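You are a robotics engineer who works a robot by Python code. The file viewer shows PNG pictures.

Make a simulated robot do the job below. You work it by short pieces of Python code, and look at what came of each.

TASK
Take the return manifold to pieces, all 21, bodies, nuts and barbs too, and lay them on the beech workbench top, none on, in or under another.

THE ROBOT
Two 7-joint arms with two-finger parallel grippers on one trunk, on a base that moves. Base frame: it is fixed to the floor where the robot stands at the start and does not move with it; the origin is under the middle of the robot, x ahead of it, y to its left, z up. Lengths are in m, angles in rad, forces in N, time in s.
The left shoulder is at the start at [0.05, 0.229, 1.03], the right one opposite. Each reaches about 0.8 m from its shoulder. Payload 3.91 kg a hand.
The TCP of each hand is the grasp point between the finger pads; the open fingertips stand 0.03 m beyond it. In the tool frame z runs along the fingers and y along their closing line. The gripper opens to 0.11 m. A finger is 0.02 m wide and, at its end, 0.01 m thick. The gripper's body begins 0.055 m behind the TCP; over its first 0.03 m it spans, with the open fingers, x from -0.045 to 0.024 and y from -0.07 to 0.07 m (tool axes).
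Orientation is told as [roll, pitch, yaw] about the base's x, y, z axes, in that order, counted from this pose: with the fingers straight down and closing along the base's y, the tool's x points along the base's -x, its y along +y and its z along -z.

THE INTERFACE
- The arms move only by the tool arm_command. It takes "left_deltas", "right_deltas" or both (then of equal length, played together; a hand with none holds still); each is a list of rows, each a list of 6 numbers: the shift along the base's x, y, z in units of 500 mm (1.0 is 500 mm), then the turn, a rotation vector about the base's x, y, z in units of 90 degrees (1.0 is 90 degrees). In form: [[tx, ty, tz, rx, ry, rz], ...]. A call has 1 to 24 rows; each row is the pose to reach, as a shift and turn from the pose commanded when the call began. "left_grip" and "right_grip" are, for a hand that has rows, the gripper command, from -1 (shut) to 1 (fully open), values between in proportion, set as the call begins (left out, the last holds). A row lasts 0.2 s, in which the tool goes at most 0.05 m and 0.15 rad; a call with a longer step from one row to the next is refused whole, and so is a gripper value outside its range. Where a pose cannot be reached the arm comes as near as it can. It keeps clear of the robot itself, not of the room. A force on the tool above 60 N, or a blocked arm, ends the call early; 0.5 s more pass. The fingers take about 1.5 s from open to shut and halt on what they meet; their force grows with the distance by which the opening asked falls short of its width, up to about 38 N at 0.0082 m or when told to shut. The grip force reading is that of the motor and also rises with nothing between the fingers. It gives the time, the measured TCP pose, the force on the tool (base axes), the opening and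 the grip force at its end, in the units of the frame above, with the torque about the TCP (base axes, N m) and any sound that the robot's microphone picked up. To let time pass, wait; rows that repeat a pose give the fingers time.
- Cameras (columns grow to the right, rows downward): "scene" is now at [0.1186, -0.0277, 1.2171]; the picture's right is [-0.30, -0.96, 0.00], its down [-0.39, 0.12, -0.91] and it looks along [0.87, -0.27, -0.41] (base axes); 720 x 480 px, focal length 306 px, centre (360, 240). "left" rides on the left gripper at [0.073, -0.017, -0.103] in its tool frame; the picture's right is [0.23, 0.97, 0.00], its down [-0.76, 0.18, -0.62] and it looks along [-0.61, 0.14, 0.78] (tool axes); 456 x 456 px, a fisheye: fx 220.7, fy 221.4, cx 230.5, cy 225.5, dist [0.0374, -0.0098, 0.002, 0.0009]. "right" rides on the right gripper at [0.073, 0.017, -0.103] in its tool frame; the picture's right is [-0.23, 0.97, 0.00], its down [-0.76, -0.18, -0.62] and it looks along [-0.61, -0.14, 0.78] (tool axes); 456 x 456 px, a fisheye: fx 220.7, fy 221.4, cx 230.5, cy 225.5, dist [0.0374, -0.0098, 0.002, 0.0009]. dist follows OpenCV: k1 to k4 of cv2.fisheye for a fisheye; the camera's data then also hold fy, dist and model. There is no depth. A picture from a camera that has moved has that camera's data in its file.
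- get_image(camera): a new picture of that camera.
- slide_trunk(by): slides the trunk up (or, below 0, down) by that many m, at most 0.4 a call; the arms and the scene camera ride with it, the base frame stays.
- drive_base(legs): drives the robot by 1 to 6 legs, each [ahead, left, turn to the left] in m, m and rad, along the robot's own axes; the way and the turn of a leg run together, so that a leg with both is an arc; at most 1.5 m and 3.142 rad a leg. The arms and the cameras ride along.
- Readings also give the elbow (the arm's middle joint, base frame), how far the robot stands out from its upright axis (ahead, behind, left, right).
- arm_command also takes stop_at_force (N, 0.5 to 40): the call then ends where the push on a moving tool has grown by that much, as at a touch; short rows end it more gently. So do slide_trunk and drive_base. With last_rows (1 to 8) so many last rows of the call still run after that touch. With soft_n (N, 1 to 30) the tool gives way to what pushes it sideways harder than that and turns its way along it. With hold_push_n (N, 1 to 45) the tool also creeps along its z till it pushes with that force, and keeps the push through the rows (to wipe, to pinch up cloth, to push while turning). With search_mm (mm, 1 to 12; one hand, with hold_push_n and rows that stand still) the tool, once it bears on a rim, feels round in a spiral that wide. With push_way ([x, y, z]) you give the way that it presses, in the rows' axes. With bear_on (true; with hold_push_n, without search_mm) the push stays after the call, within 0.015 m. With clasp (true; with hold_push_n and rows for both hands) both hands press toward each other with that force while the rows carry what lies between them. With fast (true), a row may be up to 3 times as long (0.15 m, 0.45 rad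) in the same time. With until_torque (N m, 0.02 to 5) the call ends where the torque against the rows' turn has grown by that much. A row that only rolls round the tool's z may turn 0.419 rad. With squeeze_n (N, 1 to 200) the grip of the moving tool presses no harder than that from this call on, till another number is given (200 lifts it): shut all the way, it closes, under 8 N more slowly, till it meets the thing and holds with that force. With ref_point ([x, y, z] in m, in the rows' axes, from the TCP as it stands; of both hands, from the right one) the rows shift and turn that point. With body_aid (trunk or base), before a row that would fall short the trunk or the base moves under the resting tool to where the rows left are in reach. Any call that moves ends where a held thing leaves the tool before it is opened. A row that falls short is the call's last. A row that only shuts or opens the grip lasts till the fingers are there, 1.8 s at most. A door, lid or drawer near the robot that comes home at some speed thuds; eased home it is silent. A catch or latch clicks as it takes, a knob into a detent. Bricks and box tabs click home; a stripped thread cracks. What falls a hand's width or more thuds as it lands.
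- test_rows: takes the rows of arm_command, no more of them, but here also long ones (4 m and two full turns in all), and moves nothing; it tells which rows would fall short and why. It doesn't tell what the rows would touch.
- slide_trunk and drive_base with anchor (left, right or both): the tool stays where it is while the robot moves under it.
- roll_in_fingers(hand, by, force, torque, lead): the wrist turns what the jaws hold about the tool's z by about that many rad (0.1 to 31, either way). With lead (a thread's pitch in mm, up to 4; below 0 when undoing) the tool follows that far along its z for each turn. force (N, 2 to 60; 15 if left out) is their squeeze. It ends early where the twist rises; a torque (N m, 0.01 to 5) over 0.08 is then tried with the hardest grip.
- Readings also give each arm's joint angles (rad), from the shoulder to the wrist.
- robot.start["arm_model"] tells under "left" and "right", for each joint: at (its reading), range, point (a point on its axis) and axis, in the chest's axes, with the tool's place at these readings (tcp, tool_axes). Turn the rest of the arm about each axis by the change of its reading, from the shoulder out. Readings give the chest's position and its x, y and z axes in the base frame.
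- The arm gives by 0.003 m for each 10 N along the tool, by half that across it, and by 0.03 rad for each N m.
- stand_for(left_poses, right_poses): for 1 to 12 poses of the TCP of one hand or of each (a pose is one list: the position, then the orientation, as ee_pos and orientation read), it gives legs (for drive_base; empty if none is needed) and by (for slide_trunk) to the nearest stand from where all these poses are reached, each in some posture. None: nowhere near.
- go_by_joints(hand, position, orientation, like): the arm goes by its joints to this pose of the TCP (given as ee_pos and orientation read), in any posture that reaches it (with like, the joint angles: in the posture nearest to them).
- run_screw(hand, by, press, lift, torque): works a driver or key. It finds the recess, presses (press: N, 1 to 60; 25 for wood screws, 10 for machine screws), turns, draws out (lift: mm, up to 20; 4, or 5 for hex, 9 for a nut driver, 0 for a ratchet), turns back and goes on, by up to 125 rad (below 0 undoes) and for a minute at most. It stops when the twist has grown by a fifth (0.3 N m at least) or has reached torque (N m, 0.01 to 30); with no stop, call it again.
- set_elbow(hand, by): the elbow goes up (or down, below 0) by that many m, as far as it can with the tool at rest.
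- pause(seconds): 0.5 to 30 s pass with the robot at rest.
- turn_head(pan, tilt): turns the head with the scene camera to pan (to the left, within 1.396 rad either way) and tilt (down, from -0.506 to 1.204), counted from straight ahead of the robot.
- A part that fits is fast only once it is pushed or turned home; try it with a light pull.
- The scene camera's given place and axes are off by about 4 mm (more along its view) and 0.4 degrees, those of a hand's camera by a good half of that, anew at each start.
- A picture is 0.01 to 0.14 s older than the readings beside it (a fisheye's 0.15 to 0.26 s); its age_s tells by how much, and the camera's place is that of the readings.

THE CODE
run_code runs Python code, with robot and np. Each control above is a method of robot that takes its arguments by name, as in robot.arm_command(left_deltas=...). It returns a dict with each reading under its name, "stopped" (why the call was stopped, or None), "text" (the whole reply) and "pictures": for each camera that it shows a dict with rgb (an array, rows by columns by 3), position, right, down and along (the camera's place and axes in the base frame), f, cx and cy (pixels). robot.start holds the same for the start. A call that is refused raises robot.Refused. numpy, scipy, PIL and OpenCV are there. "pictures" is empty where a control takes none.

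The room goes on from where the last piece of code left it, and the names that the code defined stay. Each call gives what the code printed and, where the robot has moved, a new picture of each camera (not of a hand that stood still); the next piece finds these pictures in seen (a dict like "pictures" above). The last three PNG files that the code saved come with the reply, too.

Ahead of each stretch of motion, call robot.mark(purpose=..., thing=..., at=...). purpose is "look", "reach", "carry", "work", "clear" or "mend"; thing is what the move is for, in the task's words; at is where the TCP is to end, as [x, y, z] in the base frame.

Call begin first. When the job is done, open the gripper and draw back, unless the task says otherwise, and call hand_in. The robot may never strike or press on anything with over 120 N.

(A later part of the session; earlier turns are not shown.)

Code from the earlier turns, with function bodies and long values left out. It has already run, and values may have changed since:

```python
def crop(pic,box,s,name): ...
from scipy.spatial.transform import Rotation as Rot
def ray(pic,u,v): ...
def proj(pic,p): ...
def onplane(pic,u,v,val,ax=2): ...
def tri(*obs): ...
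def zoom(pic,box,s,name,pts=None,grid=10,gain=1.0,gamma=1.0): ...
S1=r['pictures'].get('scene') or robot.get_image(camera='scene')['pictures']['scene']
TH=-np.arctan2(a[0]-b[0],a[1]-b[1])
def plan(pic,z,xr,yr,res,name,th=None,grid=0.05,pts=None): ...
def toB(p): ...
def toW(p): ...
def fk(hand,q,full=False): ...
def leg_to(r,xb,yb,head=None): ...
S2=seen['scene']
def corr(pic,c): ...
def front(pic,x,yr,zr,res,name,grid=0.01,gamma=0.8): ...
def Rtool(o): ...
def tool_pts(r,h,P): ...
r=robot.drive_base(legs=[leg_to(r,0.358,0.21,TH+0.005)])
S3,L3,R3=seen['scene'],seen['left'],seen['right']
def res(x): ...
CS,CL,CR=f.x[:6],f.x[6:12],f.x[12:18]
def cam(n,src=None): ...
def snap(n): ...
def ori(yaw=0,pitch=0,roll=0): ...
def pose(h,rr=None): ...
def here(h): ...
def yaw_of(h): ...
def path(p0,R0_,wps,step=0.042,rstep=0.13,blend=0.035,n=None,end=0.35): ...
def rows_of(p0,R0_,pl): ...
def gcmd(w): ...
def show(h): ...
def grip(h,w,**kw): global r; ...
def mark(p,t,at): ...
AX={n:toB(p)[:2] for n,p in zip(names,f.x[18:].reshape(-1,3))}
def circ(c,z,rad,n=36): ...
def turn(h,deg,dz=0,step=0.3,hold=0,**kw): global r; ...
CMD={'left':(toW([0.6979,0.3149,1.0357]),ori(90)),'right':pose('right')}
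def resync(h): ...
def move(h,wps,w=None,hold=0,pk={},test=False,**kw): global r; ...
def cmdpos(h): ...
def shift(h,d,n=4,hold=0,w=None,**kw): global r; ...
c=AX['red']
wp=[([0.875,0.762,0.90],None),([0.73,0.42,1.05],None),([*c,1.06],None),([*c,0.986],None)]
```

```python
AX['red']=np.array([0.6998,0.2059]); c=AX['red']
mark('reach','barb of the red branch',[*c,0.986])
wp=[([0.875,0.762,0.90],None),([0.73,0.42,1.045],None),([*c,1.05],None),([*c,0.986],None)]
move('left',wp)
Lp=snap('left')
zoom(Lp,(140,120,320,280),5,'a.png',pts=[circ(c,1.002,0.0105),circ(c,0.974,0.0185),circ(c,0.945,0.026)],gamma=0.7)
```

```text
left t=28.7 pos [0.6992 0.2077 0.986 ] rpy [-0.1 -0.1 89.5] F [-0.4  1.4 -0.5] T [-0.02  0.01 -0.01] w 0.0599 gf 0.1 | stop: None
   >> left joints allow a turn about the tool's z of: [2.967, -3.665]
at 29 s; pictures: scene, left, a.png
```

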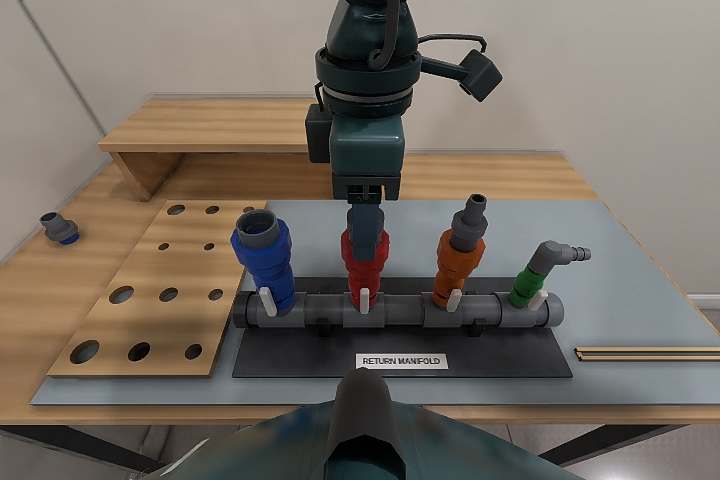

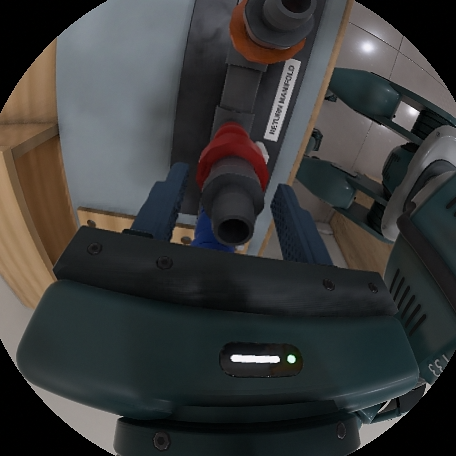

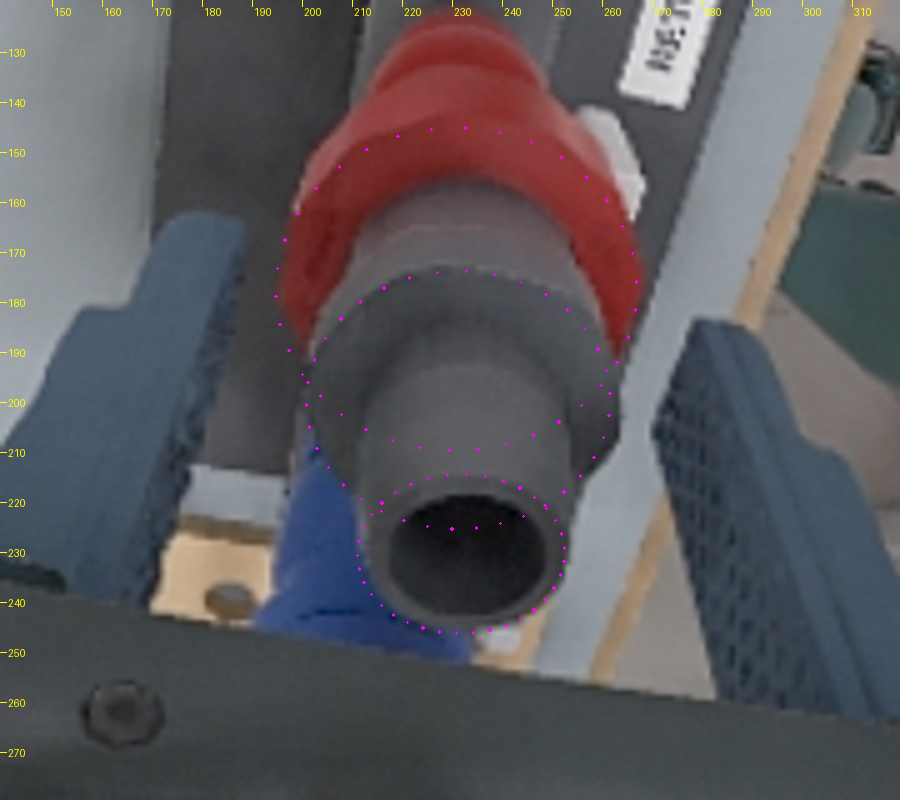

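```python
print('shelf corner',toB(tri((corr(S3,CS),97.5,143.5),(corr(S2,CS),89.5,126.5),(corr(S1,CS),314,152))[0]))
print('shelf right',toB(tri((corr(S3,CS),351,146.5),(corr(S2,CS),324,128.5),(corr(S1,CS),444.5,173.5))[0]))
mark('work','barb of the red branch',[*c,1.0])
grip('left',0.0)
shift('left',[0,0,0.014],n=4,stop_at_force=22)
```

```text
shelf corner [0.978  0.6855 0.9013]
shelf right [0.9656 0.2275 0.9033]
left t=29.5 pos [0.6996 0.2068 0.9868] rpy [-0.1 -0.1 90.1] F [-0.  -0.3  0.2] T [0.   0.   0.03] w 0.0379 gf 37.8 | stop: None
   >> left joints allow a turn about the tool's z of: [2.967, -3.665]
left t=30.7 pos [0.6992 0.2064 1.0008] rpy [-0.1 -0.1 89.9] F [ 1.  -0.3 -0.8] T [-0.02  0.05  0.03] w 0.0379 gf 38.2 | stop: None
   >> left joints allow a turn about the tool's z of: [2.967, -3.665]
   >> heard: pop
at 31 s; pictures: scene, left
```

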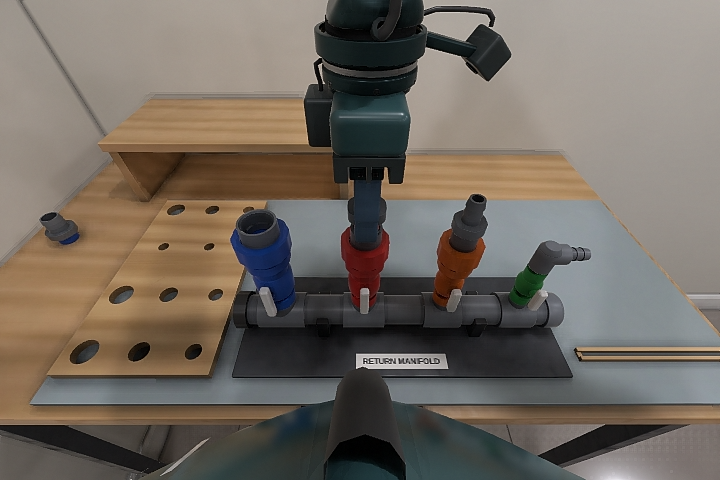

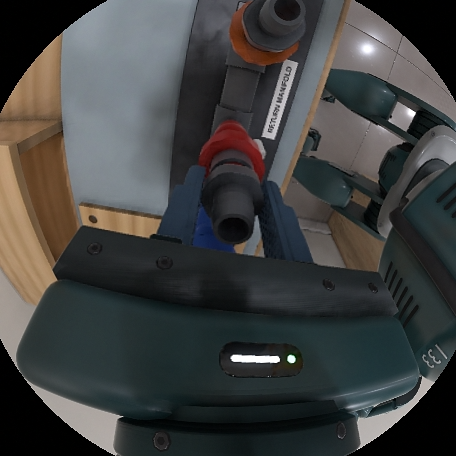

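```python
def setdown(h,depth=0.016,n=6,f=2.5):
    shift(h,[0,0,-depth],n=n,stop_at_force=f); return bool(r['stopped'])
mark('carry','barb of the red branch',[0.868,0.665,0.795])
move('left',[([*c,1.04],None),([0.73,0.42,1.035],None),([0.868,0.665,0.90],None),([0.868,0.665,0.803],None)],pk=dict(blend=0.025))
if setdown('left'):
    mark('clear','barb of the red branch',[0.868,0.665,0.89]); grip('left',0.054)
```

```text
left t=34.5 pos [0.8674 0.6641 0.8032] rpy [ 0.1 -0.1 89.9] F [-0.4 -0.6 -0.2] T [-0.03 -0.01  0.  ] w 0.0379 gf 38.1 | stop: None
   >> left joints allow a turn about the tool's z of: [1.571, -4.363]
left t=35.8 pos [0.868  0.6642 0.7991] rpy [ 0.1 -0.1 89.9] F [0.4 0.5 0.9] T [-0.02 -0.    0.04] w 0.0379 gf 38.1 | stop: stopped in row 4 (left hand): the force on the tool changed by as much as was asked; the commanded pose now lies on the row's line, as far along as the tool got
   >> left joints allow a turn about the tool's z of: [1.571, -4.363]
   >> stopped in row 4 (left hand): the force on the tool changed by as much as was asked; the commanded pose now lies on the row's line, as far along as the tool got
left t=36.4 pos [0.8679 0.6641 0.799 ] rpy [ 0.1 -0.1 89.9] F [ 1.4  0.3 -0.1] T [-0.   -0.03  0.01] w 0.0539 gf 0.0 | stop: None
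   >> left joints allow a turn about the tool's z of: [1.571, -4.363]
at 36 s; pictures: scene, left
```

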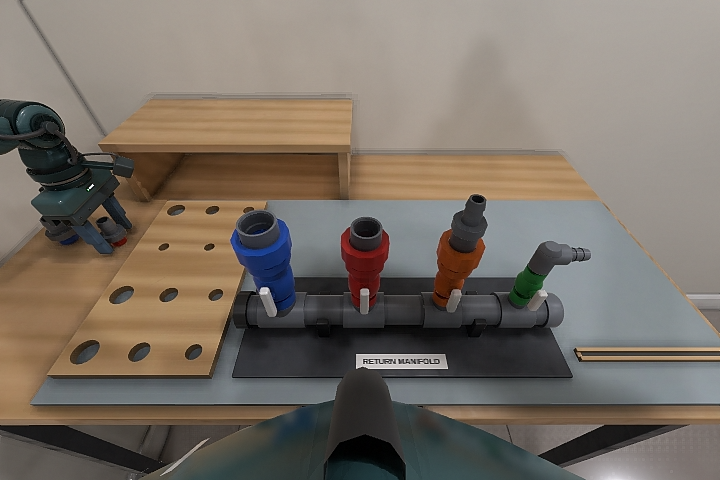

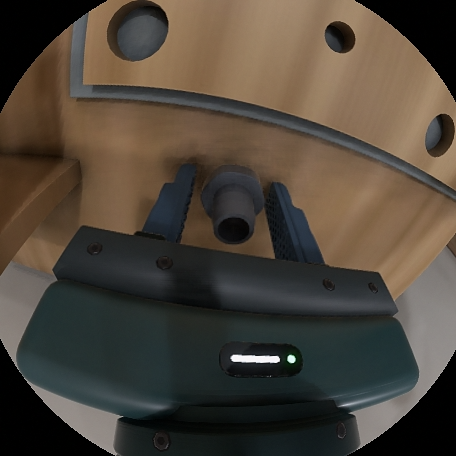

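```python
b=AX['blue']
def show(h):
    p,R=pose(h); e=(Rot.from_euler('z',-TH)*R).as_euler('xyz',degrees=True)
    print(h,'t=%.1f'%r['clock'],'pos',toB(p),'rpy',np.round(e,1),'F',np.round(toB(r[h+'_contact_force']),1),'T',np.round(toB(r[h+'_ft_torque']),2),'w',r[h+'_gripper_width'],'gf',r[h+'_grip_force'],'| stop:',(r['stopped'] or '')[:200])
    std=('clock','left_','right_','trunk tr','robot x','stands out','chest','head pan','left joints','right joints','stopped in')
    for l in r['text'].split('\n'):
        if l.strip() and not l.startswith(std): print('   >>',l)
mark('reach','union nut of the blue branch',[*b,0.960])
move('left',[([0.868,0.665,0.89],ori(90)),([0.73,0.41,1.025],None),([*b,1.025],None),([*b,0.960],None)],w=0.08,pk=dict(blend=0.025))
Lp=snap('left')
zoom(Lp,(140,120,320,280),5,'a.png',pts=[circ(b,0.968,0.021),circ(b,0.950,0.031),circ(b,0.924,0.031)],gamma=0.7)
S_a=snap('scene'); zoom(S_a,(190,150,330,330),6,'b.png',gamma=0.7)
```

```text
left t=40.4 pos [0.6996 0.3164 0.959 ] rpy [ 0.1 -0.1 89.9] F [-1.2 -0.5  0.1] T [0.   0.03 0.01] w 0.0799 gf 0.0 | stop:
at 40 s; pictures: scene, left, a.png, b.png
```

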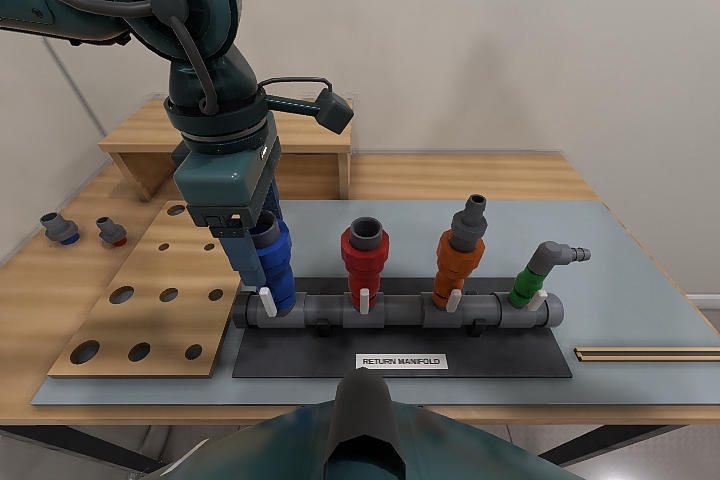

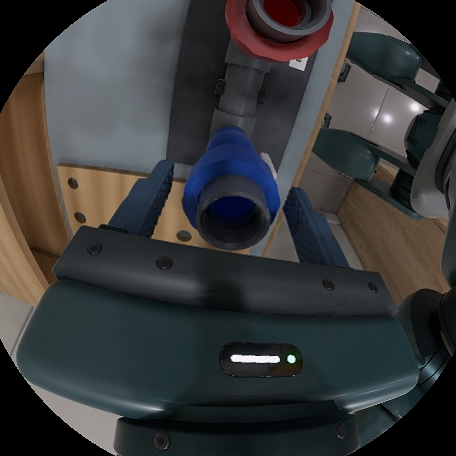

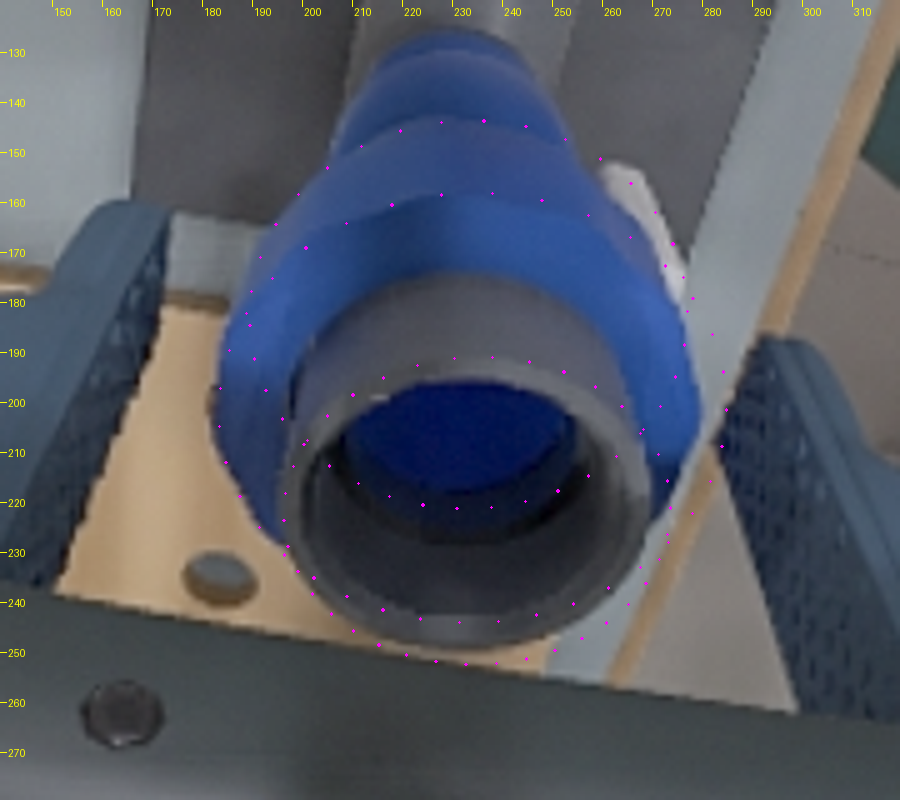

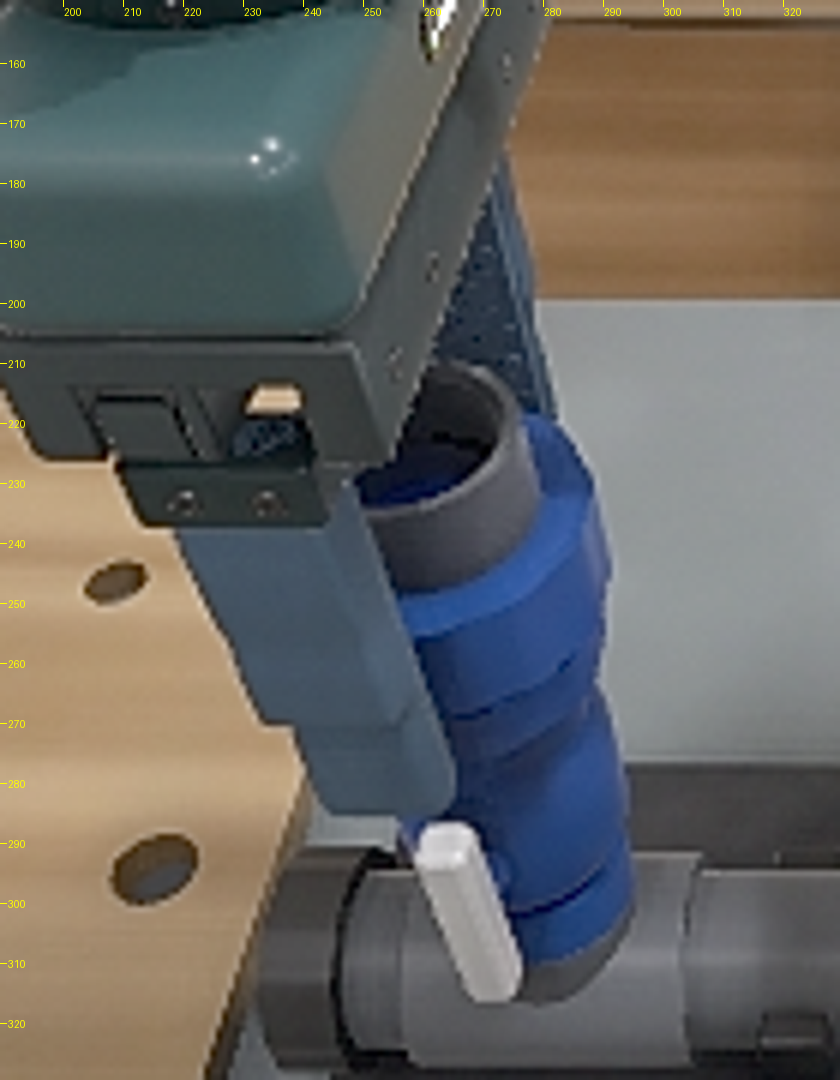

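```python
mark('work','union nut of the blue branch',[*b,0.965])
r=robot.roll_in_fingers(hand='left',by=-6.3,lead=-2.0,force=25); show('left'); resync('left')
S_b=snap('scene'); zoom(S_b,(190,150,330,330),6,'b.png',gamma=0.7)
zoom(snap('left'),(140,120,320,280),5,'a.png',gamma=0.7)
```

```text
left t=63.2 pos [0.698  0.3173 0.9614] rpy [ -0.2   0.1 -89. ] F [ 0.4 -0.2 -1.2] T [-0.01 -0.    0.01] w 0.0753 gf 0.0 | stop: 
   >> fingers rolled: -6.301
   >> strokes: 3
at 63 s; pictures: scene, left, b.png, a.png
```

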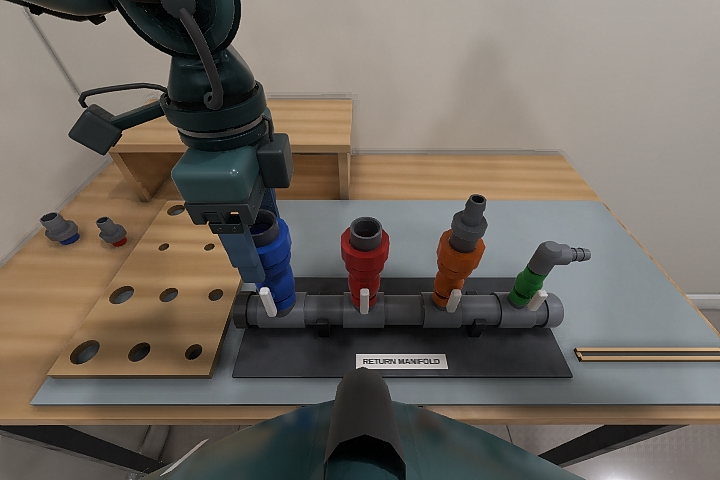

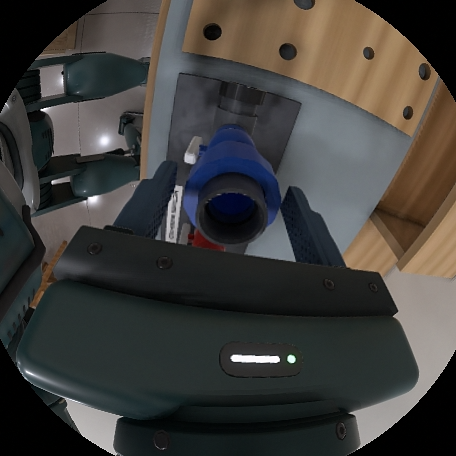

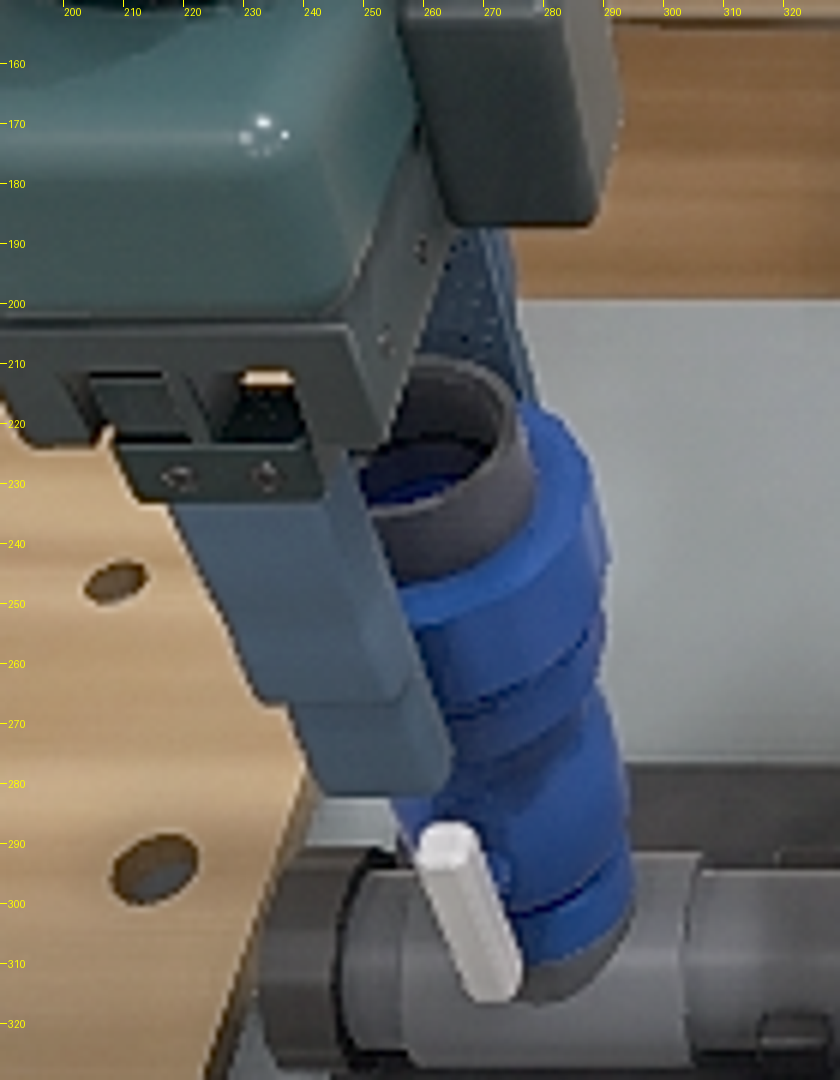

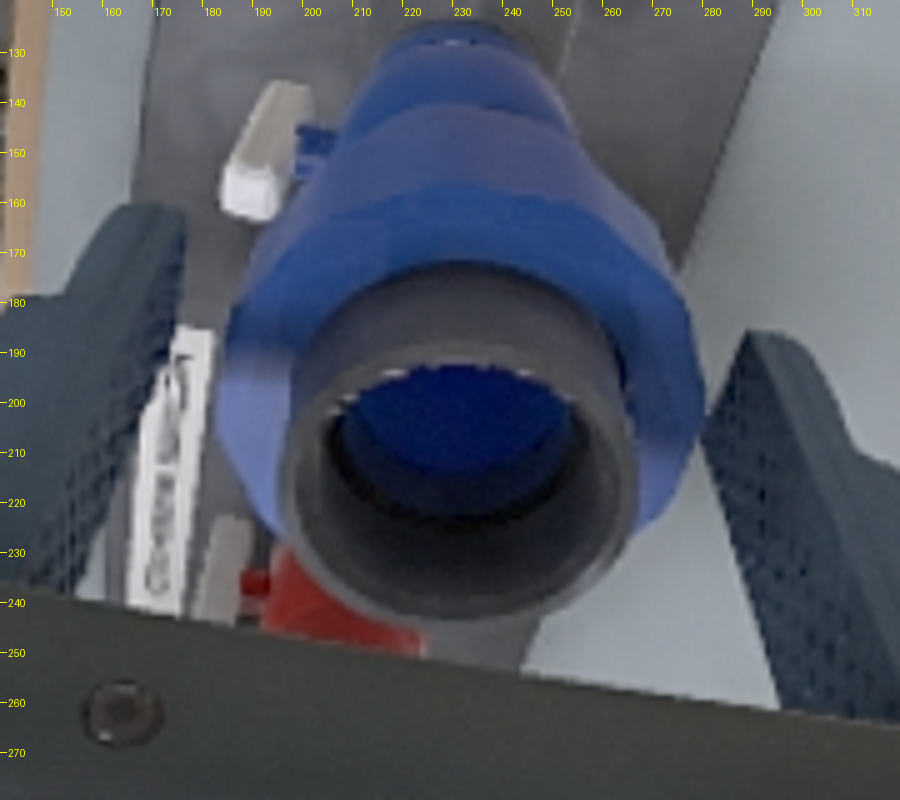

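```python
print(r['text'])
r=robot.roll_in_fingers(hand='left',by=-25,lead=-2.0,force=25); show('left'); resync('left')
print(r['text'])
S_b=snap('scene'); zoom(S_b,(190,150,330,330),6,'b.png',gamma=0.7)
zoom(snap('left'),(140,120,320,280),5,'a.png',gamma=0.7)
```

```text
clock: 63.2
left_ee_pos: [0.7445, 0.1833, 0.9614]
left_orientation: [-0.003, 0.001, -1.739]
left_contact_force: [0.3, -0.3, -1.2]
left_mean force: [0.21, 0.01, -0.24]
left_ft_torque: [-0.01, 0.0, 0.01]
left_gripper_width: 0.0753
left_grip_force: 0.0
left_joint angles: [2.513, 0.503, -2.176, 2.096, -0.859, 1.196, 2.779]
left_elbow: [0.6728, 0.4602, 1.2479]
right_ee_pos: [0.7583, -0.0572, 1.2025]
right_orientation: [0.003, 0.0, -0.182]
right_contact_force: [-0.1, 0.0, 0.5]
right_mean force: [0.14, 0.11, 0.0]
right_ft_torque: [-0.03, -0.02, 0.01]
right_gripper_width: 0.1102
right_grip_force: 0.0
right_joint angles: [2.447, 0.433, -1.688, 1.297, -0.84, 2.009, -2.154]
right_elbow: [0.5621, -0.2381, 1.2529]
trunk travel left (down, up): [-0.251, 0.252]
robot x, y, heading: [0.3903, 0.1393, -0.177]
stands out: [0.444, 0.295, 0.433, 0.407]
chest position: [0.3912, 0.1397, 1.0296]
chest axes: [[0.984, -0.1784, 0.0], [0.1784, 0.984, 0.0], [0.0, 0.0, 1.0]]
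head pan, tilt: [-0.002, 0.798]
fingers rolled: -6.301
strokes: 3
left t=118.1 pos [0.6983 0.3167 0.9716] rpy [ -0.2  -0.5 -78.7] F [ 0.  -0.2 -0.2] T [-0.03  0.05  0.02] w 0.0595 gf 22.0 | stop: it has come off its thread and is still held
   >> fingers rolled: -12.741
   >> strokes: 5
   >> stopped: it has come off its thread and is still held
clock: 118.1
left_ee_pos: [0.7447, 0.1826, 0.9716]
left_orientation: [-0.003, -0.008, -1.558]
left_contact_force: [0.0, -0.2, -0.2]
left_ft_torque: [-0.02, 0.05, 0.02]
left_gripper_width: 0.0595
left_grip_force: 22.0
left_joint angles: [2.443, 0.56, -2.063, 2.082, -0.904, 1.29, 3.005]
left_elbow: [0.6849, 0.47, 1.2301]
right_ee_pos: [0.7584, -0.0571, 1.2025]
right_orientation: [0.003, 0.0, -0.182]
right_contact_force: [0.1, -0.1, 0.5]
right_ft_torque: [-0.01, 0.0, 0.01]
right_gripper_width: 0.1102
right_grip_force: 0.0
right_joint angles: [2.449, 0.429, -1.688, 1.288, -0.838, 2.014, -2.157]
right_elbow: [0.5628, -0.2403, 1.2503]
trunk travel left (down, up): [-0.249, 0.254]
robot x, y, heading: [0.3903, 0.1393, -0.177]
stands out: [0.444, 0.295, 0.447, 0.406]
chest position: [0.3908, 0.1396, 1.0292]
chest axes: [[0.984, -0.1784, 0.0], [0.1784, 0.984, 0.0], [0.0, 0.0, 1.0]]
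head pan, tilt: [-0.002, 0.798]
fingers rolled: -12.741
strokes: 5
stopped: it has come off its thread and is still held
at 118 s; pictures: scene, left, b.png, a.png
```

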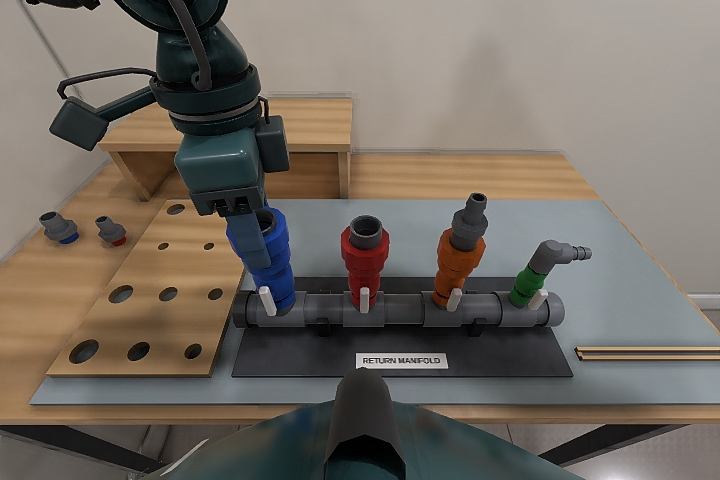

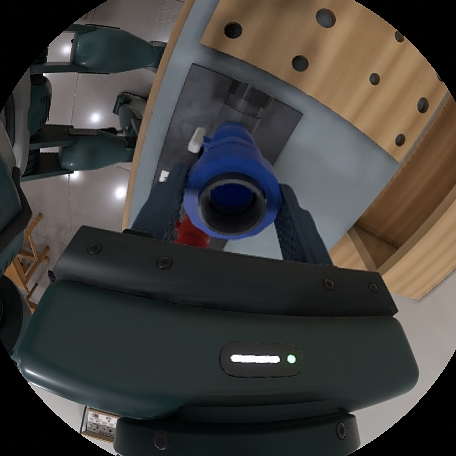

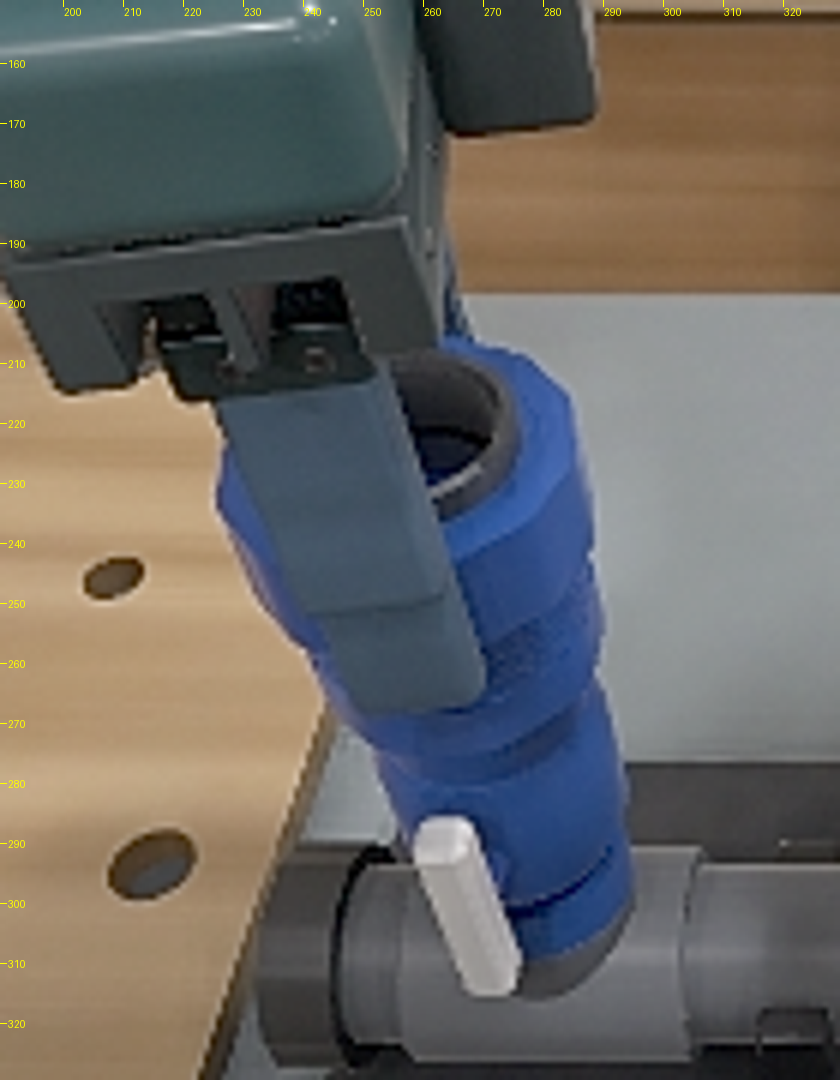

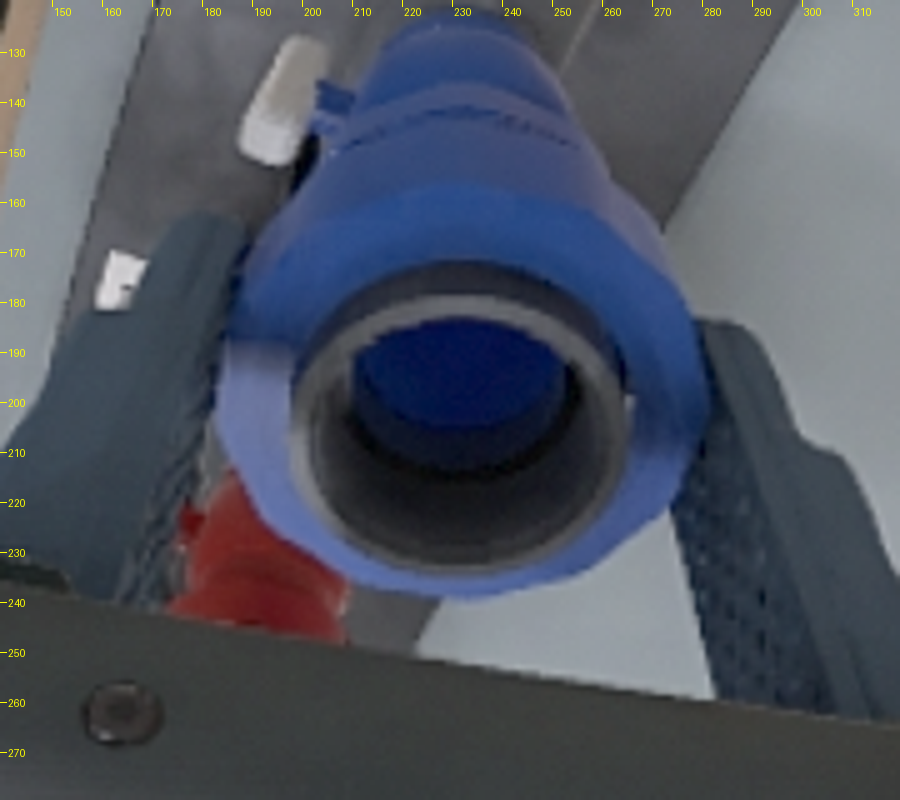

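```python
mark('carry','union nut of the blue branch',[0.79,0.765,0.794])
shift('left',[0,0,0.046],n=8)
S_b=snap('scene'); zoom(S_b,(190,130,330,330),5,'b.png',gamma=0.7)
zoom(snap('left'),(140,110,320,270),5,'a.png',gamma=0.7)
```

```text
left t=120.1 pos [0.6991 0.3157 1.0169] rpy [ -0.2  -0.5 -78.7] F [ 0.3 -0.   0.6] T [ 0.02 -0.03  0.02] w 0.0591 gf 36.8 | stop:
at 120 s; pictures: scene, left, b.png, a.png
```

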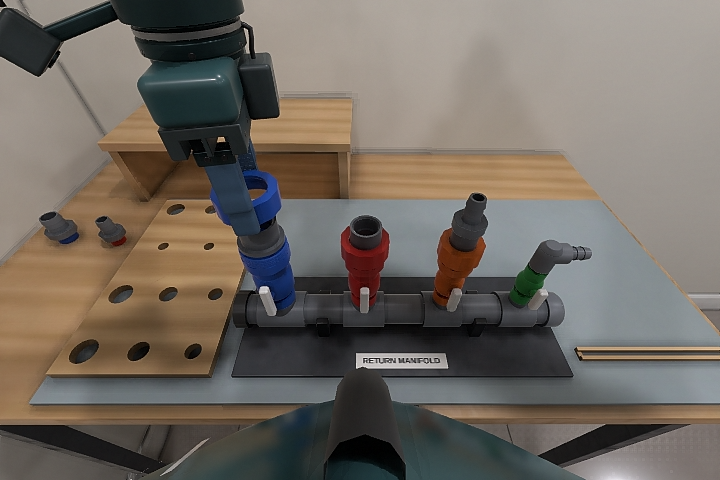

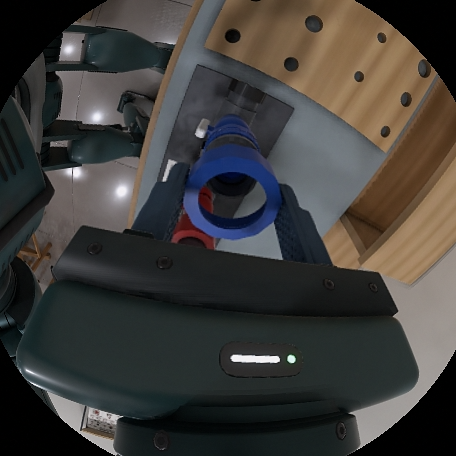

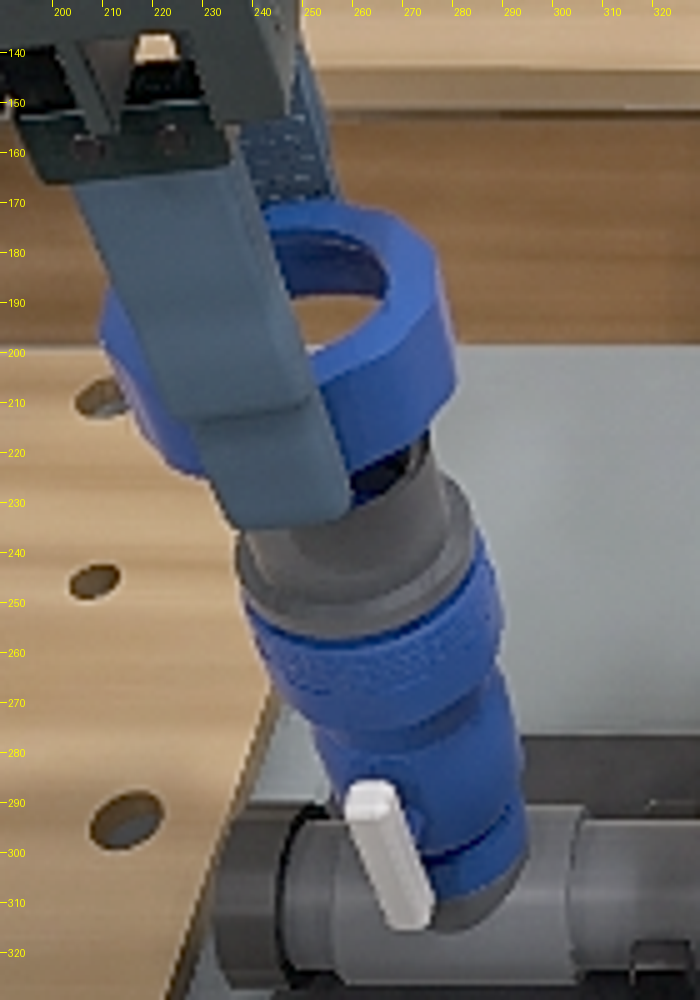

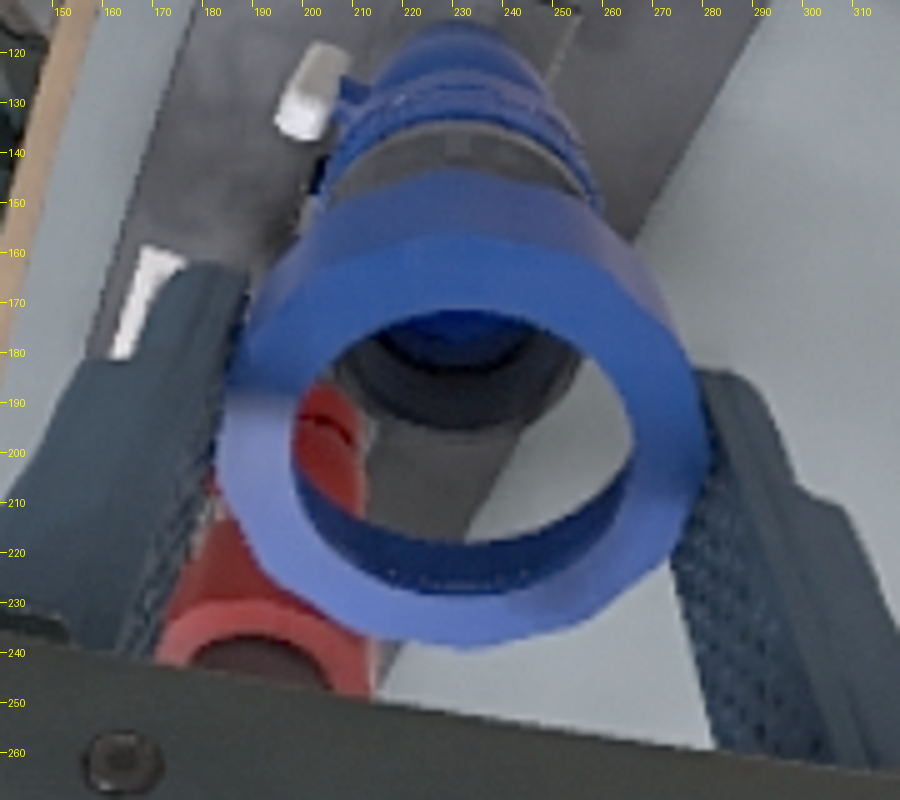

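```python
wp=[([0.71,0.42,1.01],ori(225)),([0.755,0.60,0.95],ori(140)),([0.79,0.765,0.875],ori(90)),([0.79,0.765,0.802],None)]
print(move('left',wp,test=True,pk=dict(rstep=0.145)))
move('left',wp,pk=dict(rstep=0.145))
if setdown('left',0.018):
    mark('clear','union nut of the blue branch',[0.79,0.765,0.87]); grip('left',0.072)
```

```text
(26, 'left hand would fall short: row 21, 22, 23, 24 (row 21: joint 3, 7 at its end (1 is at the shoulder); short by 0.008 m and 1.815 rad; another posture of the arm reaches the last pose; with body_aid the robot looks for a place from which the rows are in reach)')
left t=126.3 pos [0.7902 0.7645 0.8015] rpy [ 0.1 -0.2 90.3] F [-0.5 -1.  -1.3] T [-0.    0.01 -0.02] w 0.0591 gf 37.0 | stop: 
left t=128.0 pos [0.7904 0.7638 0.7898] rpy [ 0.1 -0.1 90.3] F [-0.6  0.2  0.8] T [-0.   -0.03 -0.01] w 0.0591 gf 37.1 | stop: stopped in row 6 (left hand): the force on the tool changed by as much as was asked; the commanded pose now lies on the row's line, as far along as the tool got
left t=128.6 pos [0.7904 0.7638 0.7898] rpy [ 0.1 -0.1 90.3] F [-0.3  0.1 -0.5] T [0.04 0.01 0.03] w 0.0724 gf 0.0 | stop:
at 129 s; pictures: scene, left
```

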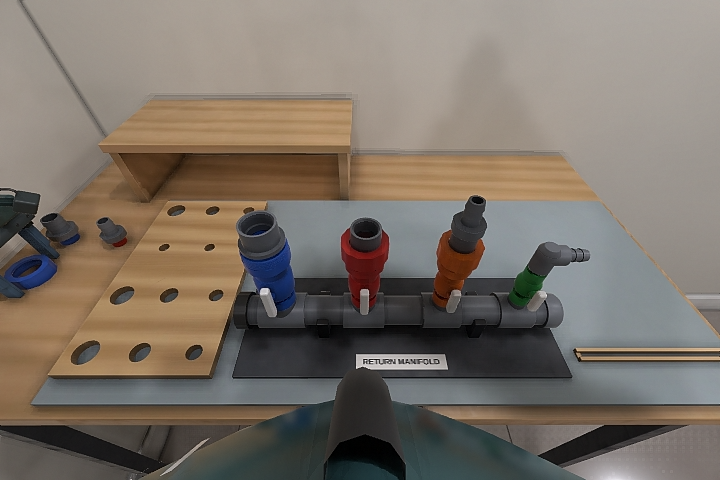

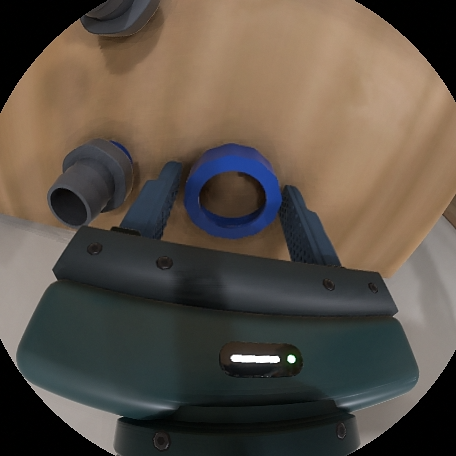

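```python
def rows_of(p0,R0_,pl):
    out=[]; prev=np.zeros(3)
    for p,R in pl:
        v=(R*R0_.inv()).as_rotvec(); a=np.linalg.norm(v)
        if a>1e-6:
            alt=v*(a-2*np.pi)/a
            if np.linalg.norm(alt-prev)<np.linalg.norm(v-prev): v=alt
        prev=v; out.append(list(map(float,np.r_[(p-p0)/0.5,v/(np.pi/2)])))
    return out
Sp=snap('scene'); b=AX['blue']=np.array([0.6988,0.3156]); c=AX['red']
zoom(Sp,(215,195,405,330),7,'a.png',gamma=0.7,pts=[circ(b,0.968,0.0205),circ(b,0.944,0.0245),circ(b,0.937,0.026),circ(b,0.911,0.027),circ(c,0.961,0.0165),circ(c,0.945,0.0255),circ(c,0.921,0.0255)])
```

```text
at 129 s; pictures: a.png
```

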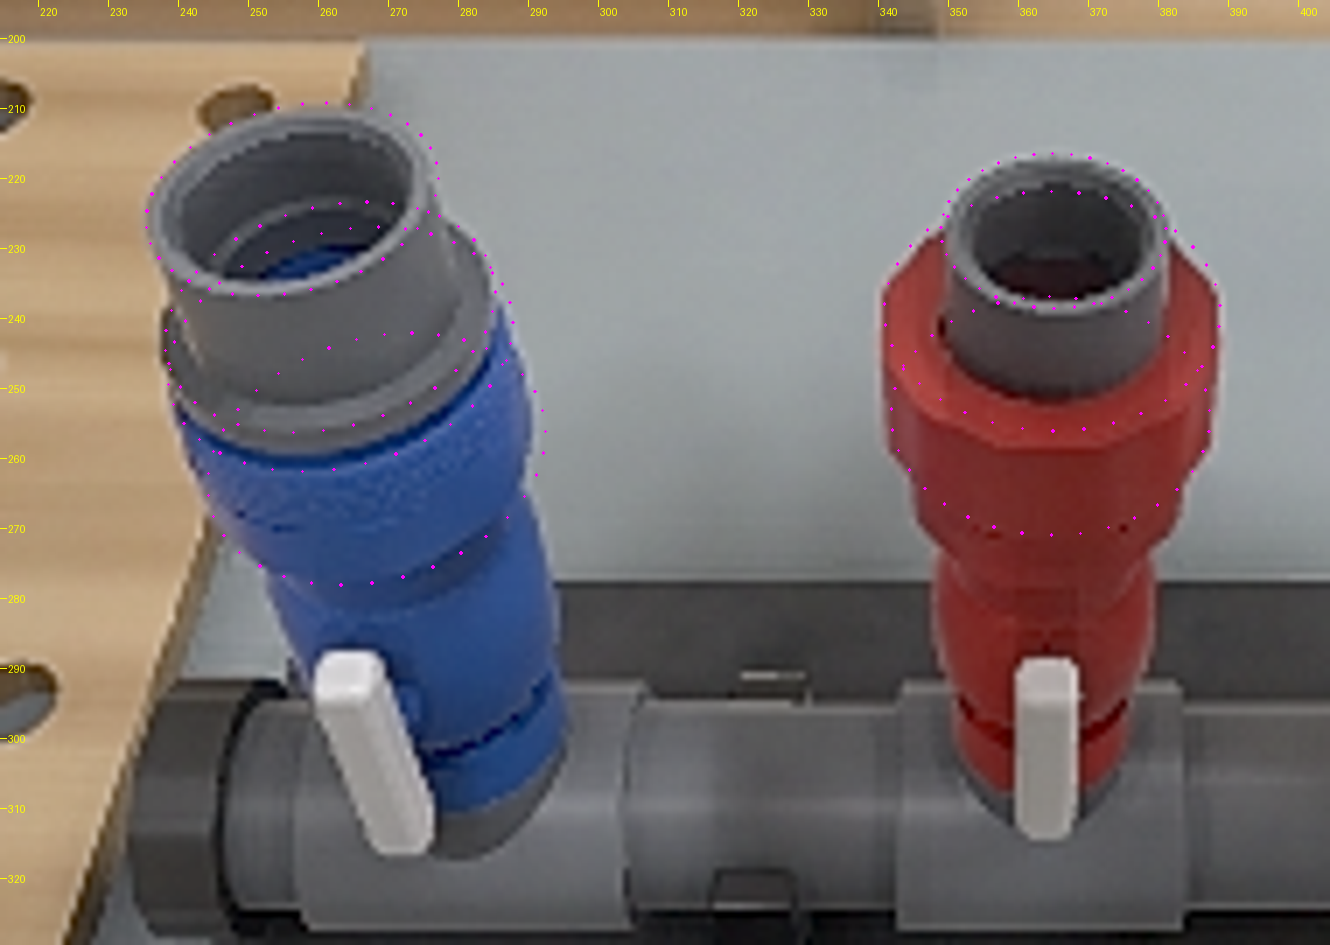

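```python
mark('reach','tail of the blue union',[*b,0.980])
move('left',[([0.79,0.765,0.87],ori(90)),([0.712,0.41,1.022],None),([*b,1.022],None),([*b,0.980],None)],pk=dict(blend=0.025))
mark('carry','tail of the blue union',[0.705,0.765,0.797])
grip('left',0.0)
shift('left',[0,0,0.014],n=4,stop_at_force=20)
zoom(snap('scene'),(190,130,330,330),5,'b.png',gamma=0.7)
```

```text
left t=132.2 pos [0.7013 0.3163 0.9785] rpy [ 0.1 -0.1 90.3] F [-0.8 -0.2  0.4] T [0.01 0.   0.03] w 0.0724 gf 0.0 | stop: 
left t=133.2 pos [0.7011 0.3163 0.9786] rpy [ 0.1 -0.1 89.9] F [0.7 0.8 0.5] T [ 0.   -0.02  0.  ] w 0.0392 gf 38.1 | stop: 
left t=134.5 pos [0.7003 0.316  0.9945] rpy [ 0.   0.  89.9] F [-0.3 -0.1  0.3] T [ 0.01 -0.01  0.  ] w 0.0392 gf 38.2 | stop:
at 135 s; pictures: scene, left, b.png
```

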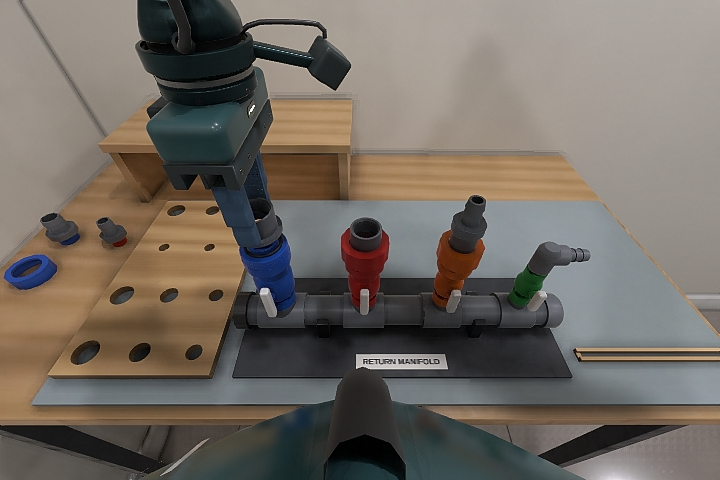

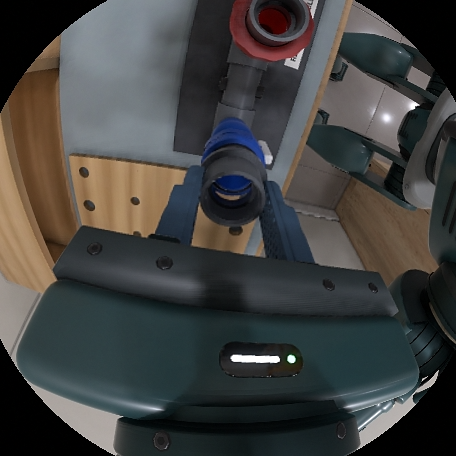

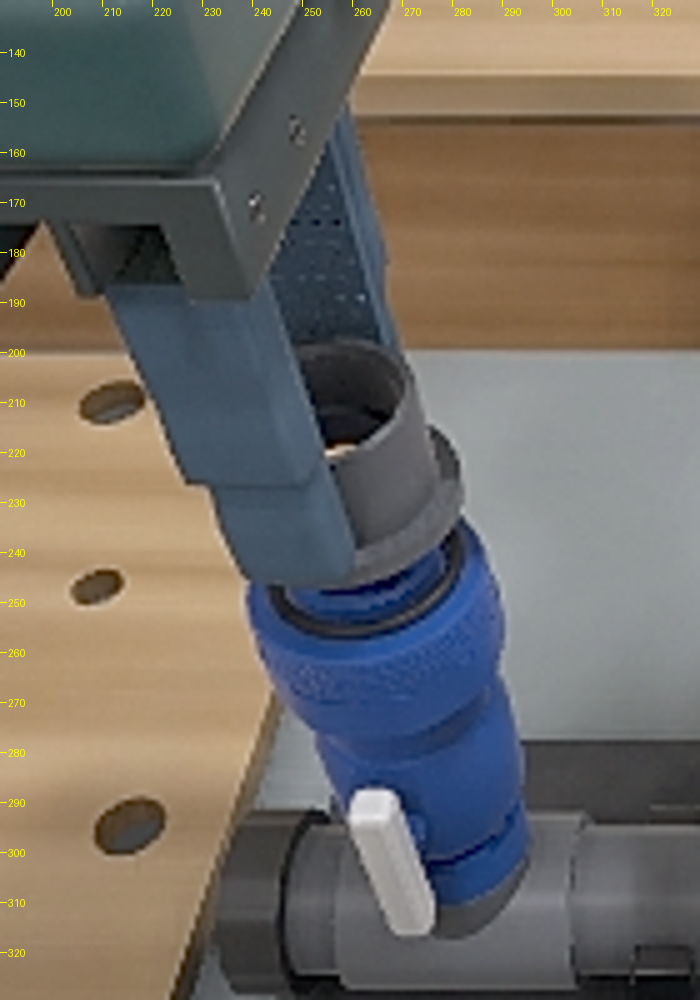

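```python
move('left',[([*b,1.005],None),([0.705,0.55,0.96],None),([0.705,0.765,0.87],None),([0.705,0.765,0.803],None)],pk=dict(blend=0.03))
if setdown('left',0.018):
    mark('clear','tail of the blue union',[0.705,0.765,0.87]); grip('left',0.06)
Sp=snap('scene')
zoom(Sp,(228,210,303,285),16,'a.png',gamma=0.7,grid=5)
```

```text
left t=138.0 pos [0.7044 0.7663 0.803 ] rpy [ 0.1 -0.1 89.9] F [ 0.5 -1.  -0.3] T [ 0.01 -0.02  0.04] w 0.0392 gf 37.7 | stop: 
left t=139.3 pos [0.7059 0.7666 0.7973] rpy [ 0.1 -0.1 89.9] F [-0.9  0.1  0.2] T [-0.03 -0.01  0.01] w 0.0392 gf 37.9 | stop: stopped in row 4 (left hand): the force on the tool changed by as much as was asked; the commanded pose now lies on the row's line, as far along as the tool got
left t=139.8 pos [0.7059 0.7666 0.7973] rpy [ 0.1 -0.1 89.9] F [-0.6 -0.3 -0.3] T [-0.01 -0.   -0.02] w 0.0602 gf 0.1 | stop:
at 140 s; pictures: scene, left, a.png
```

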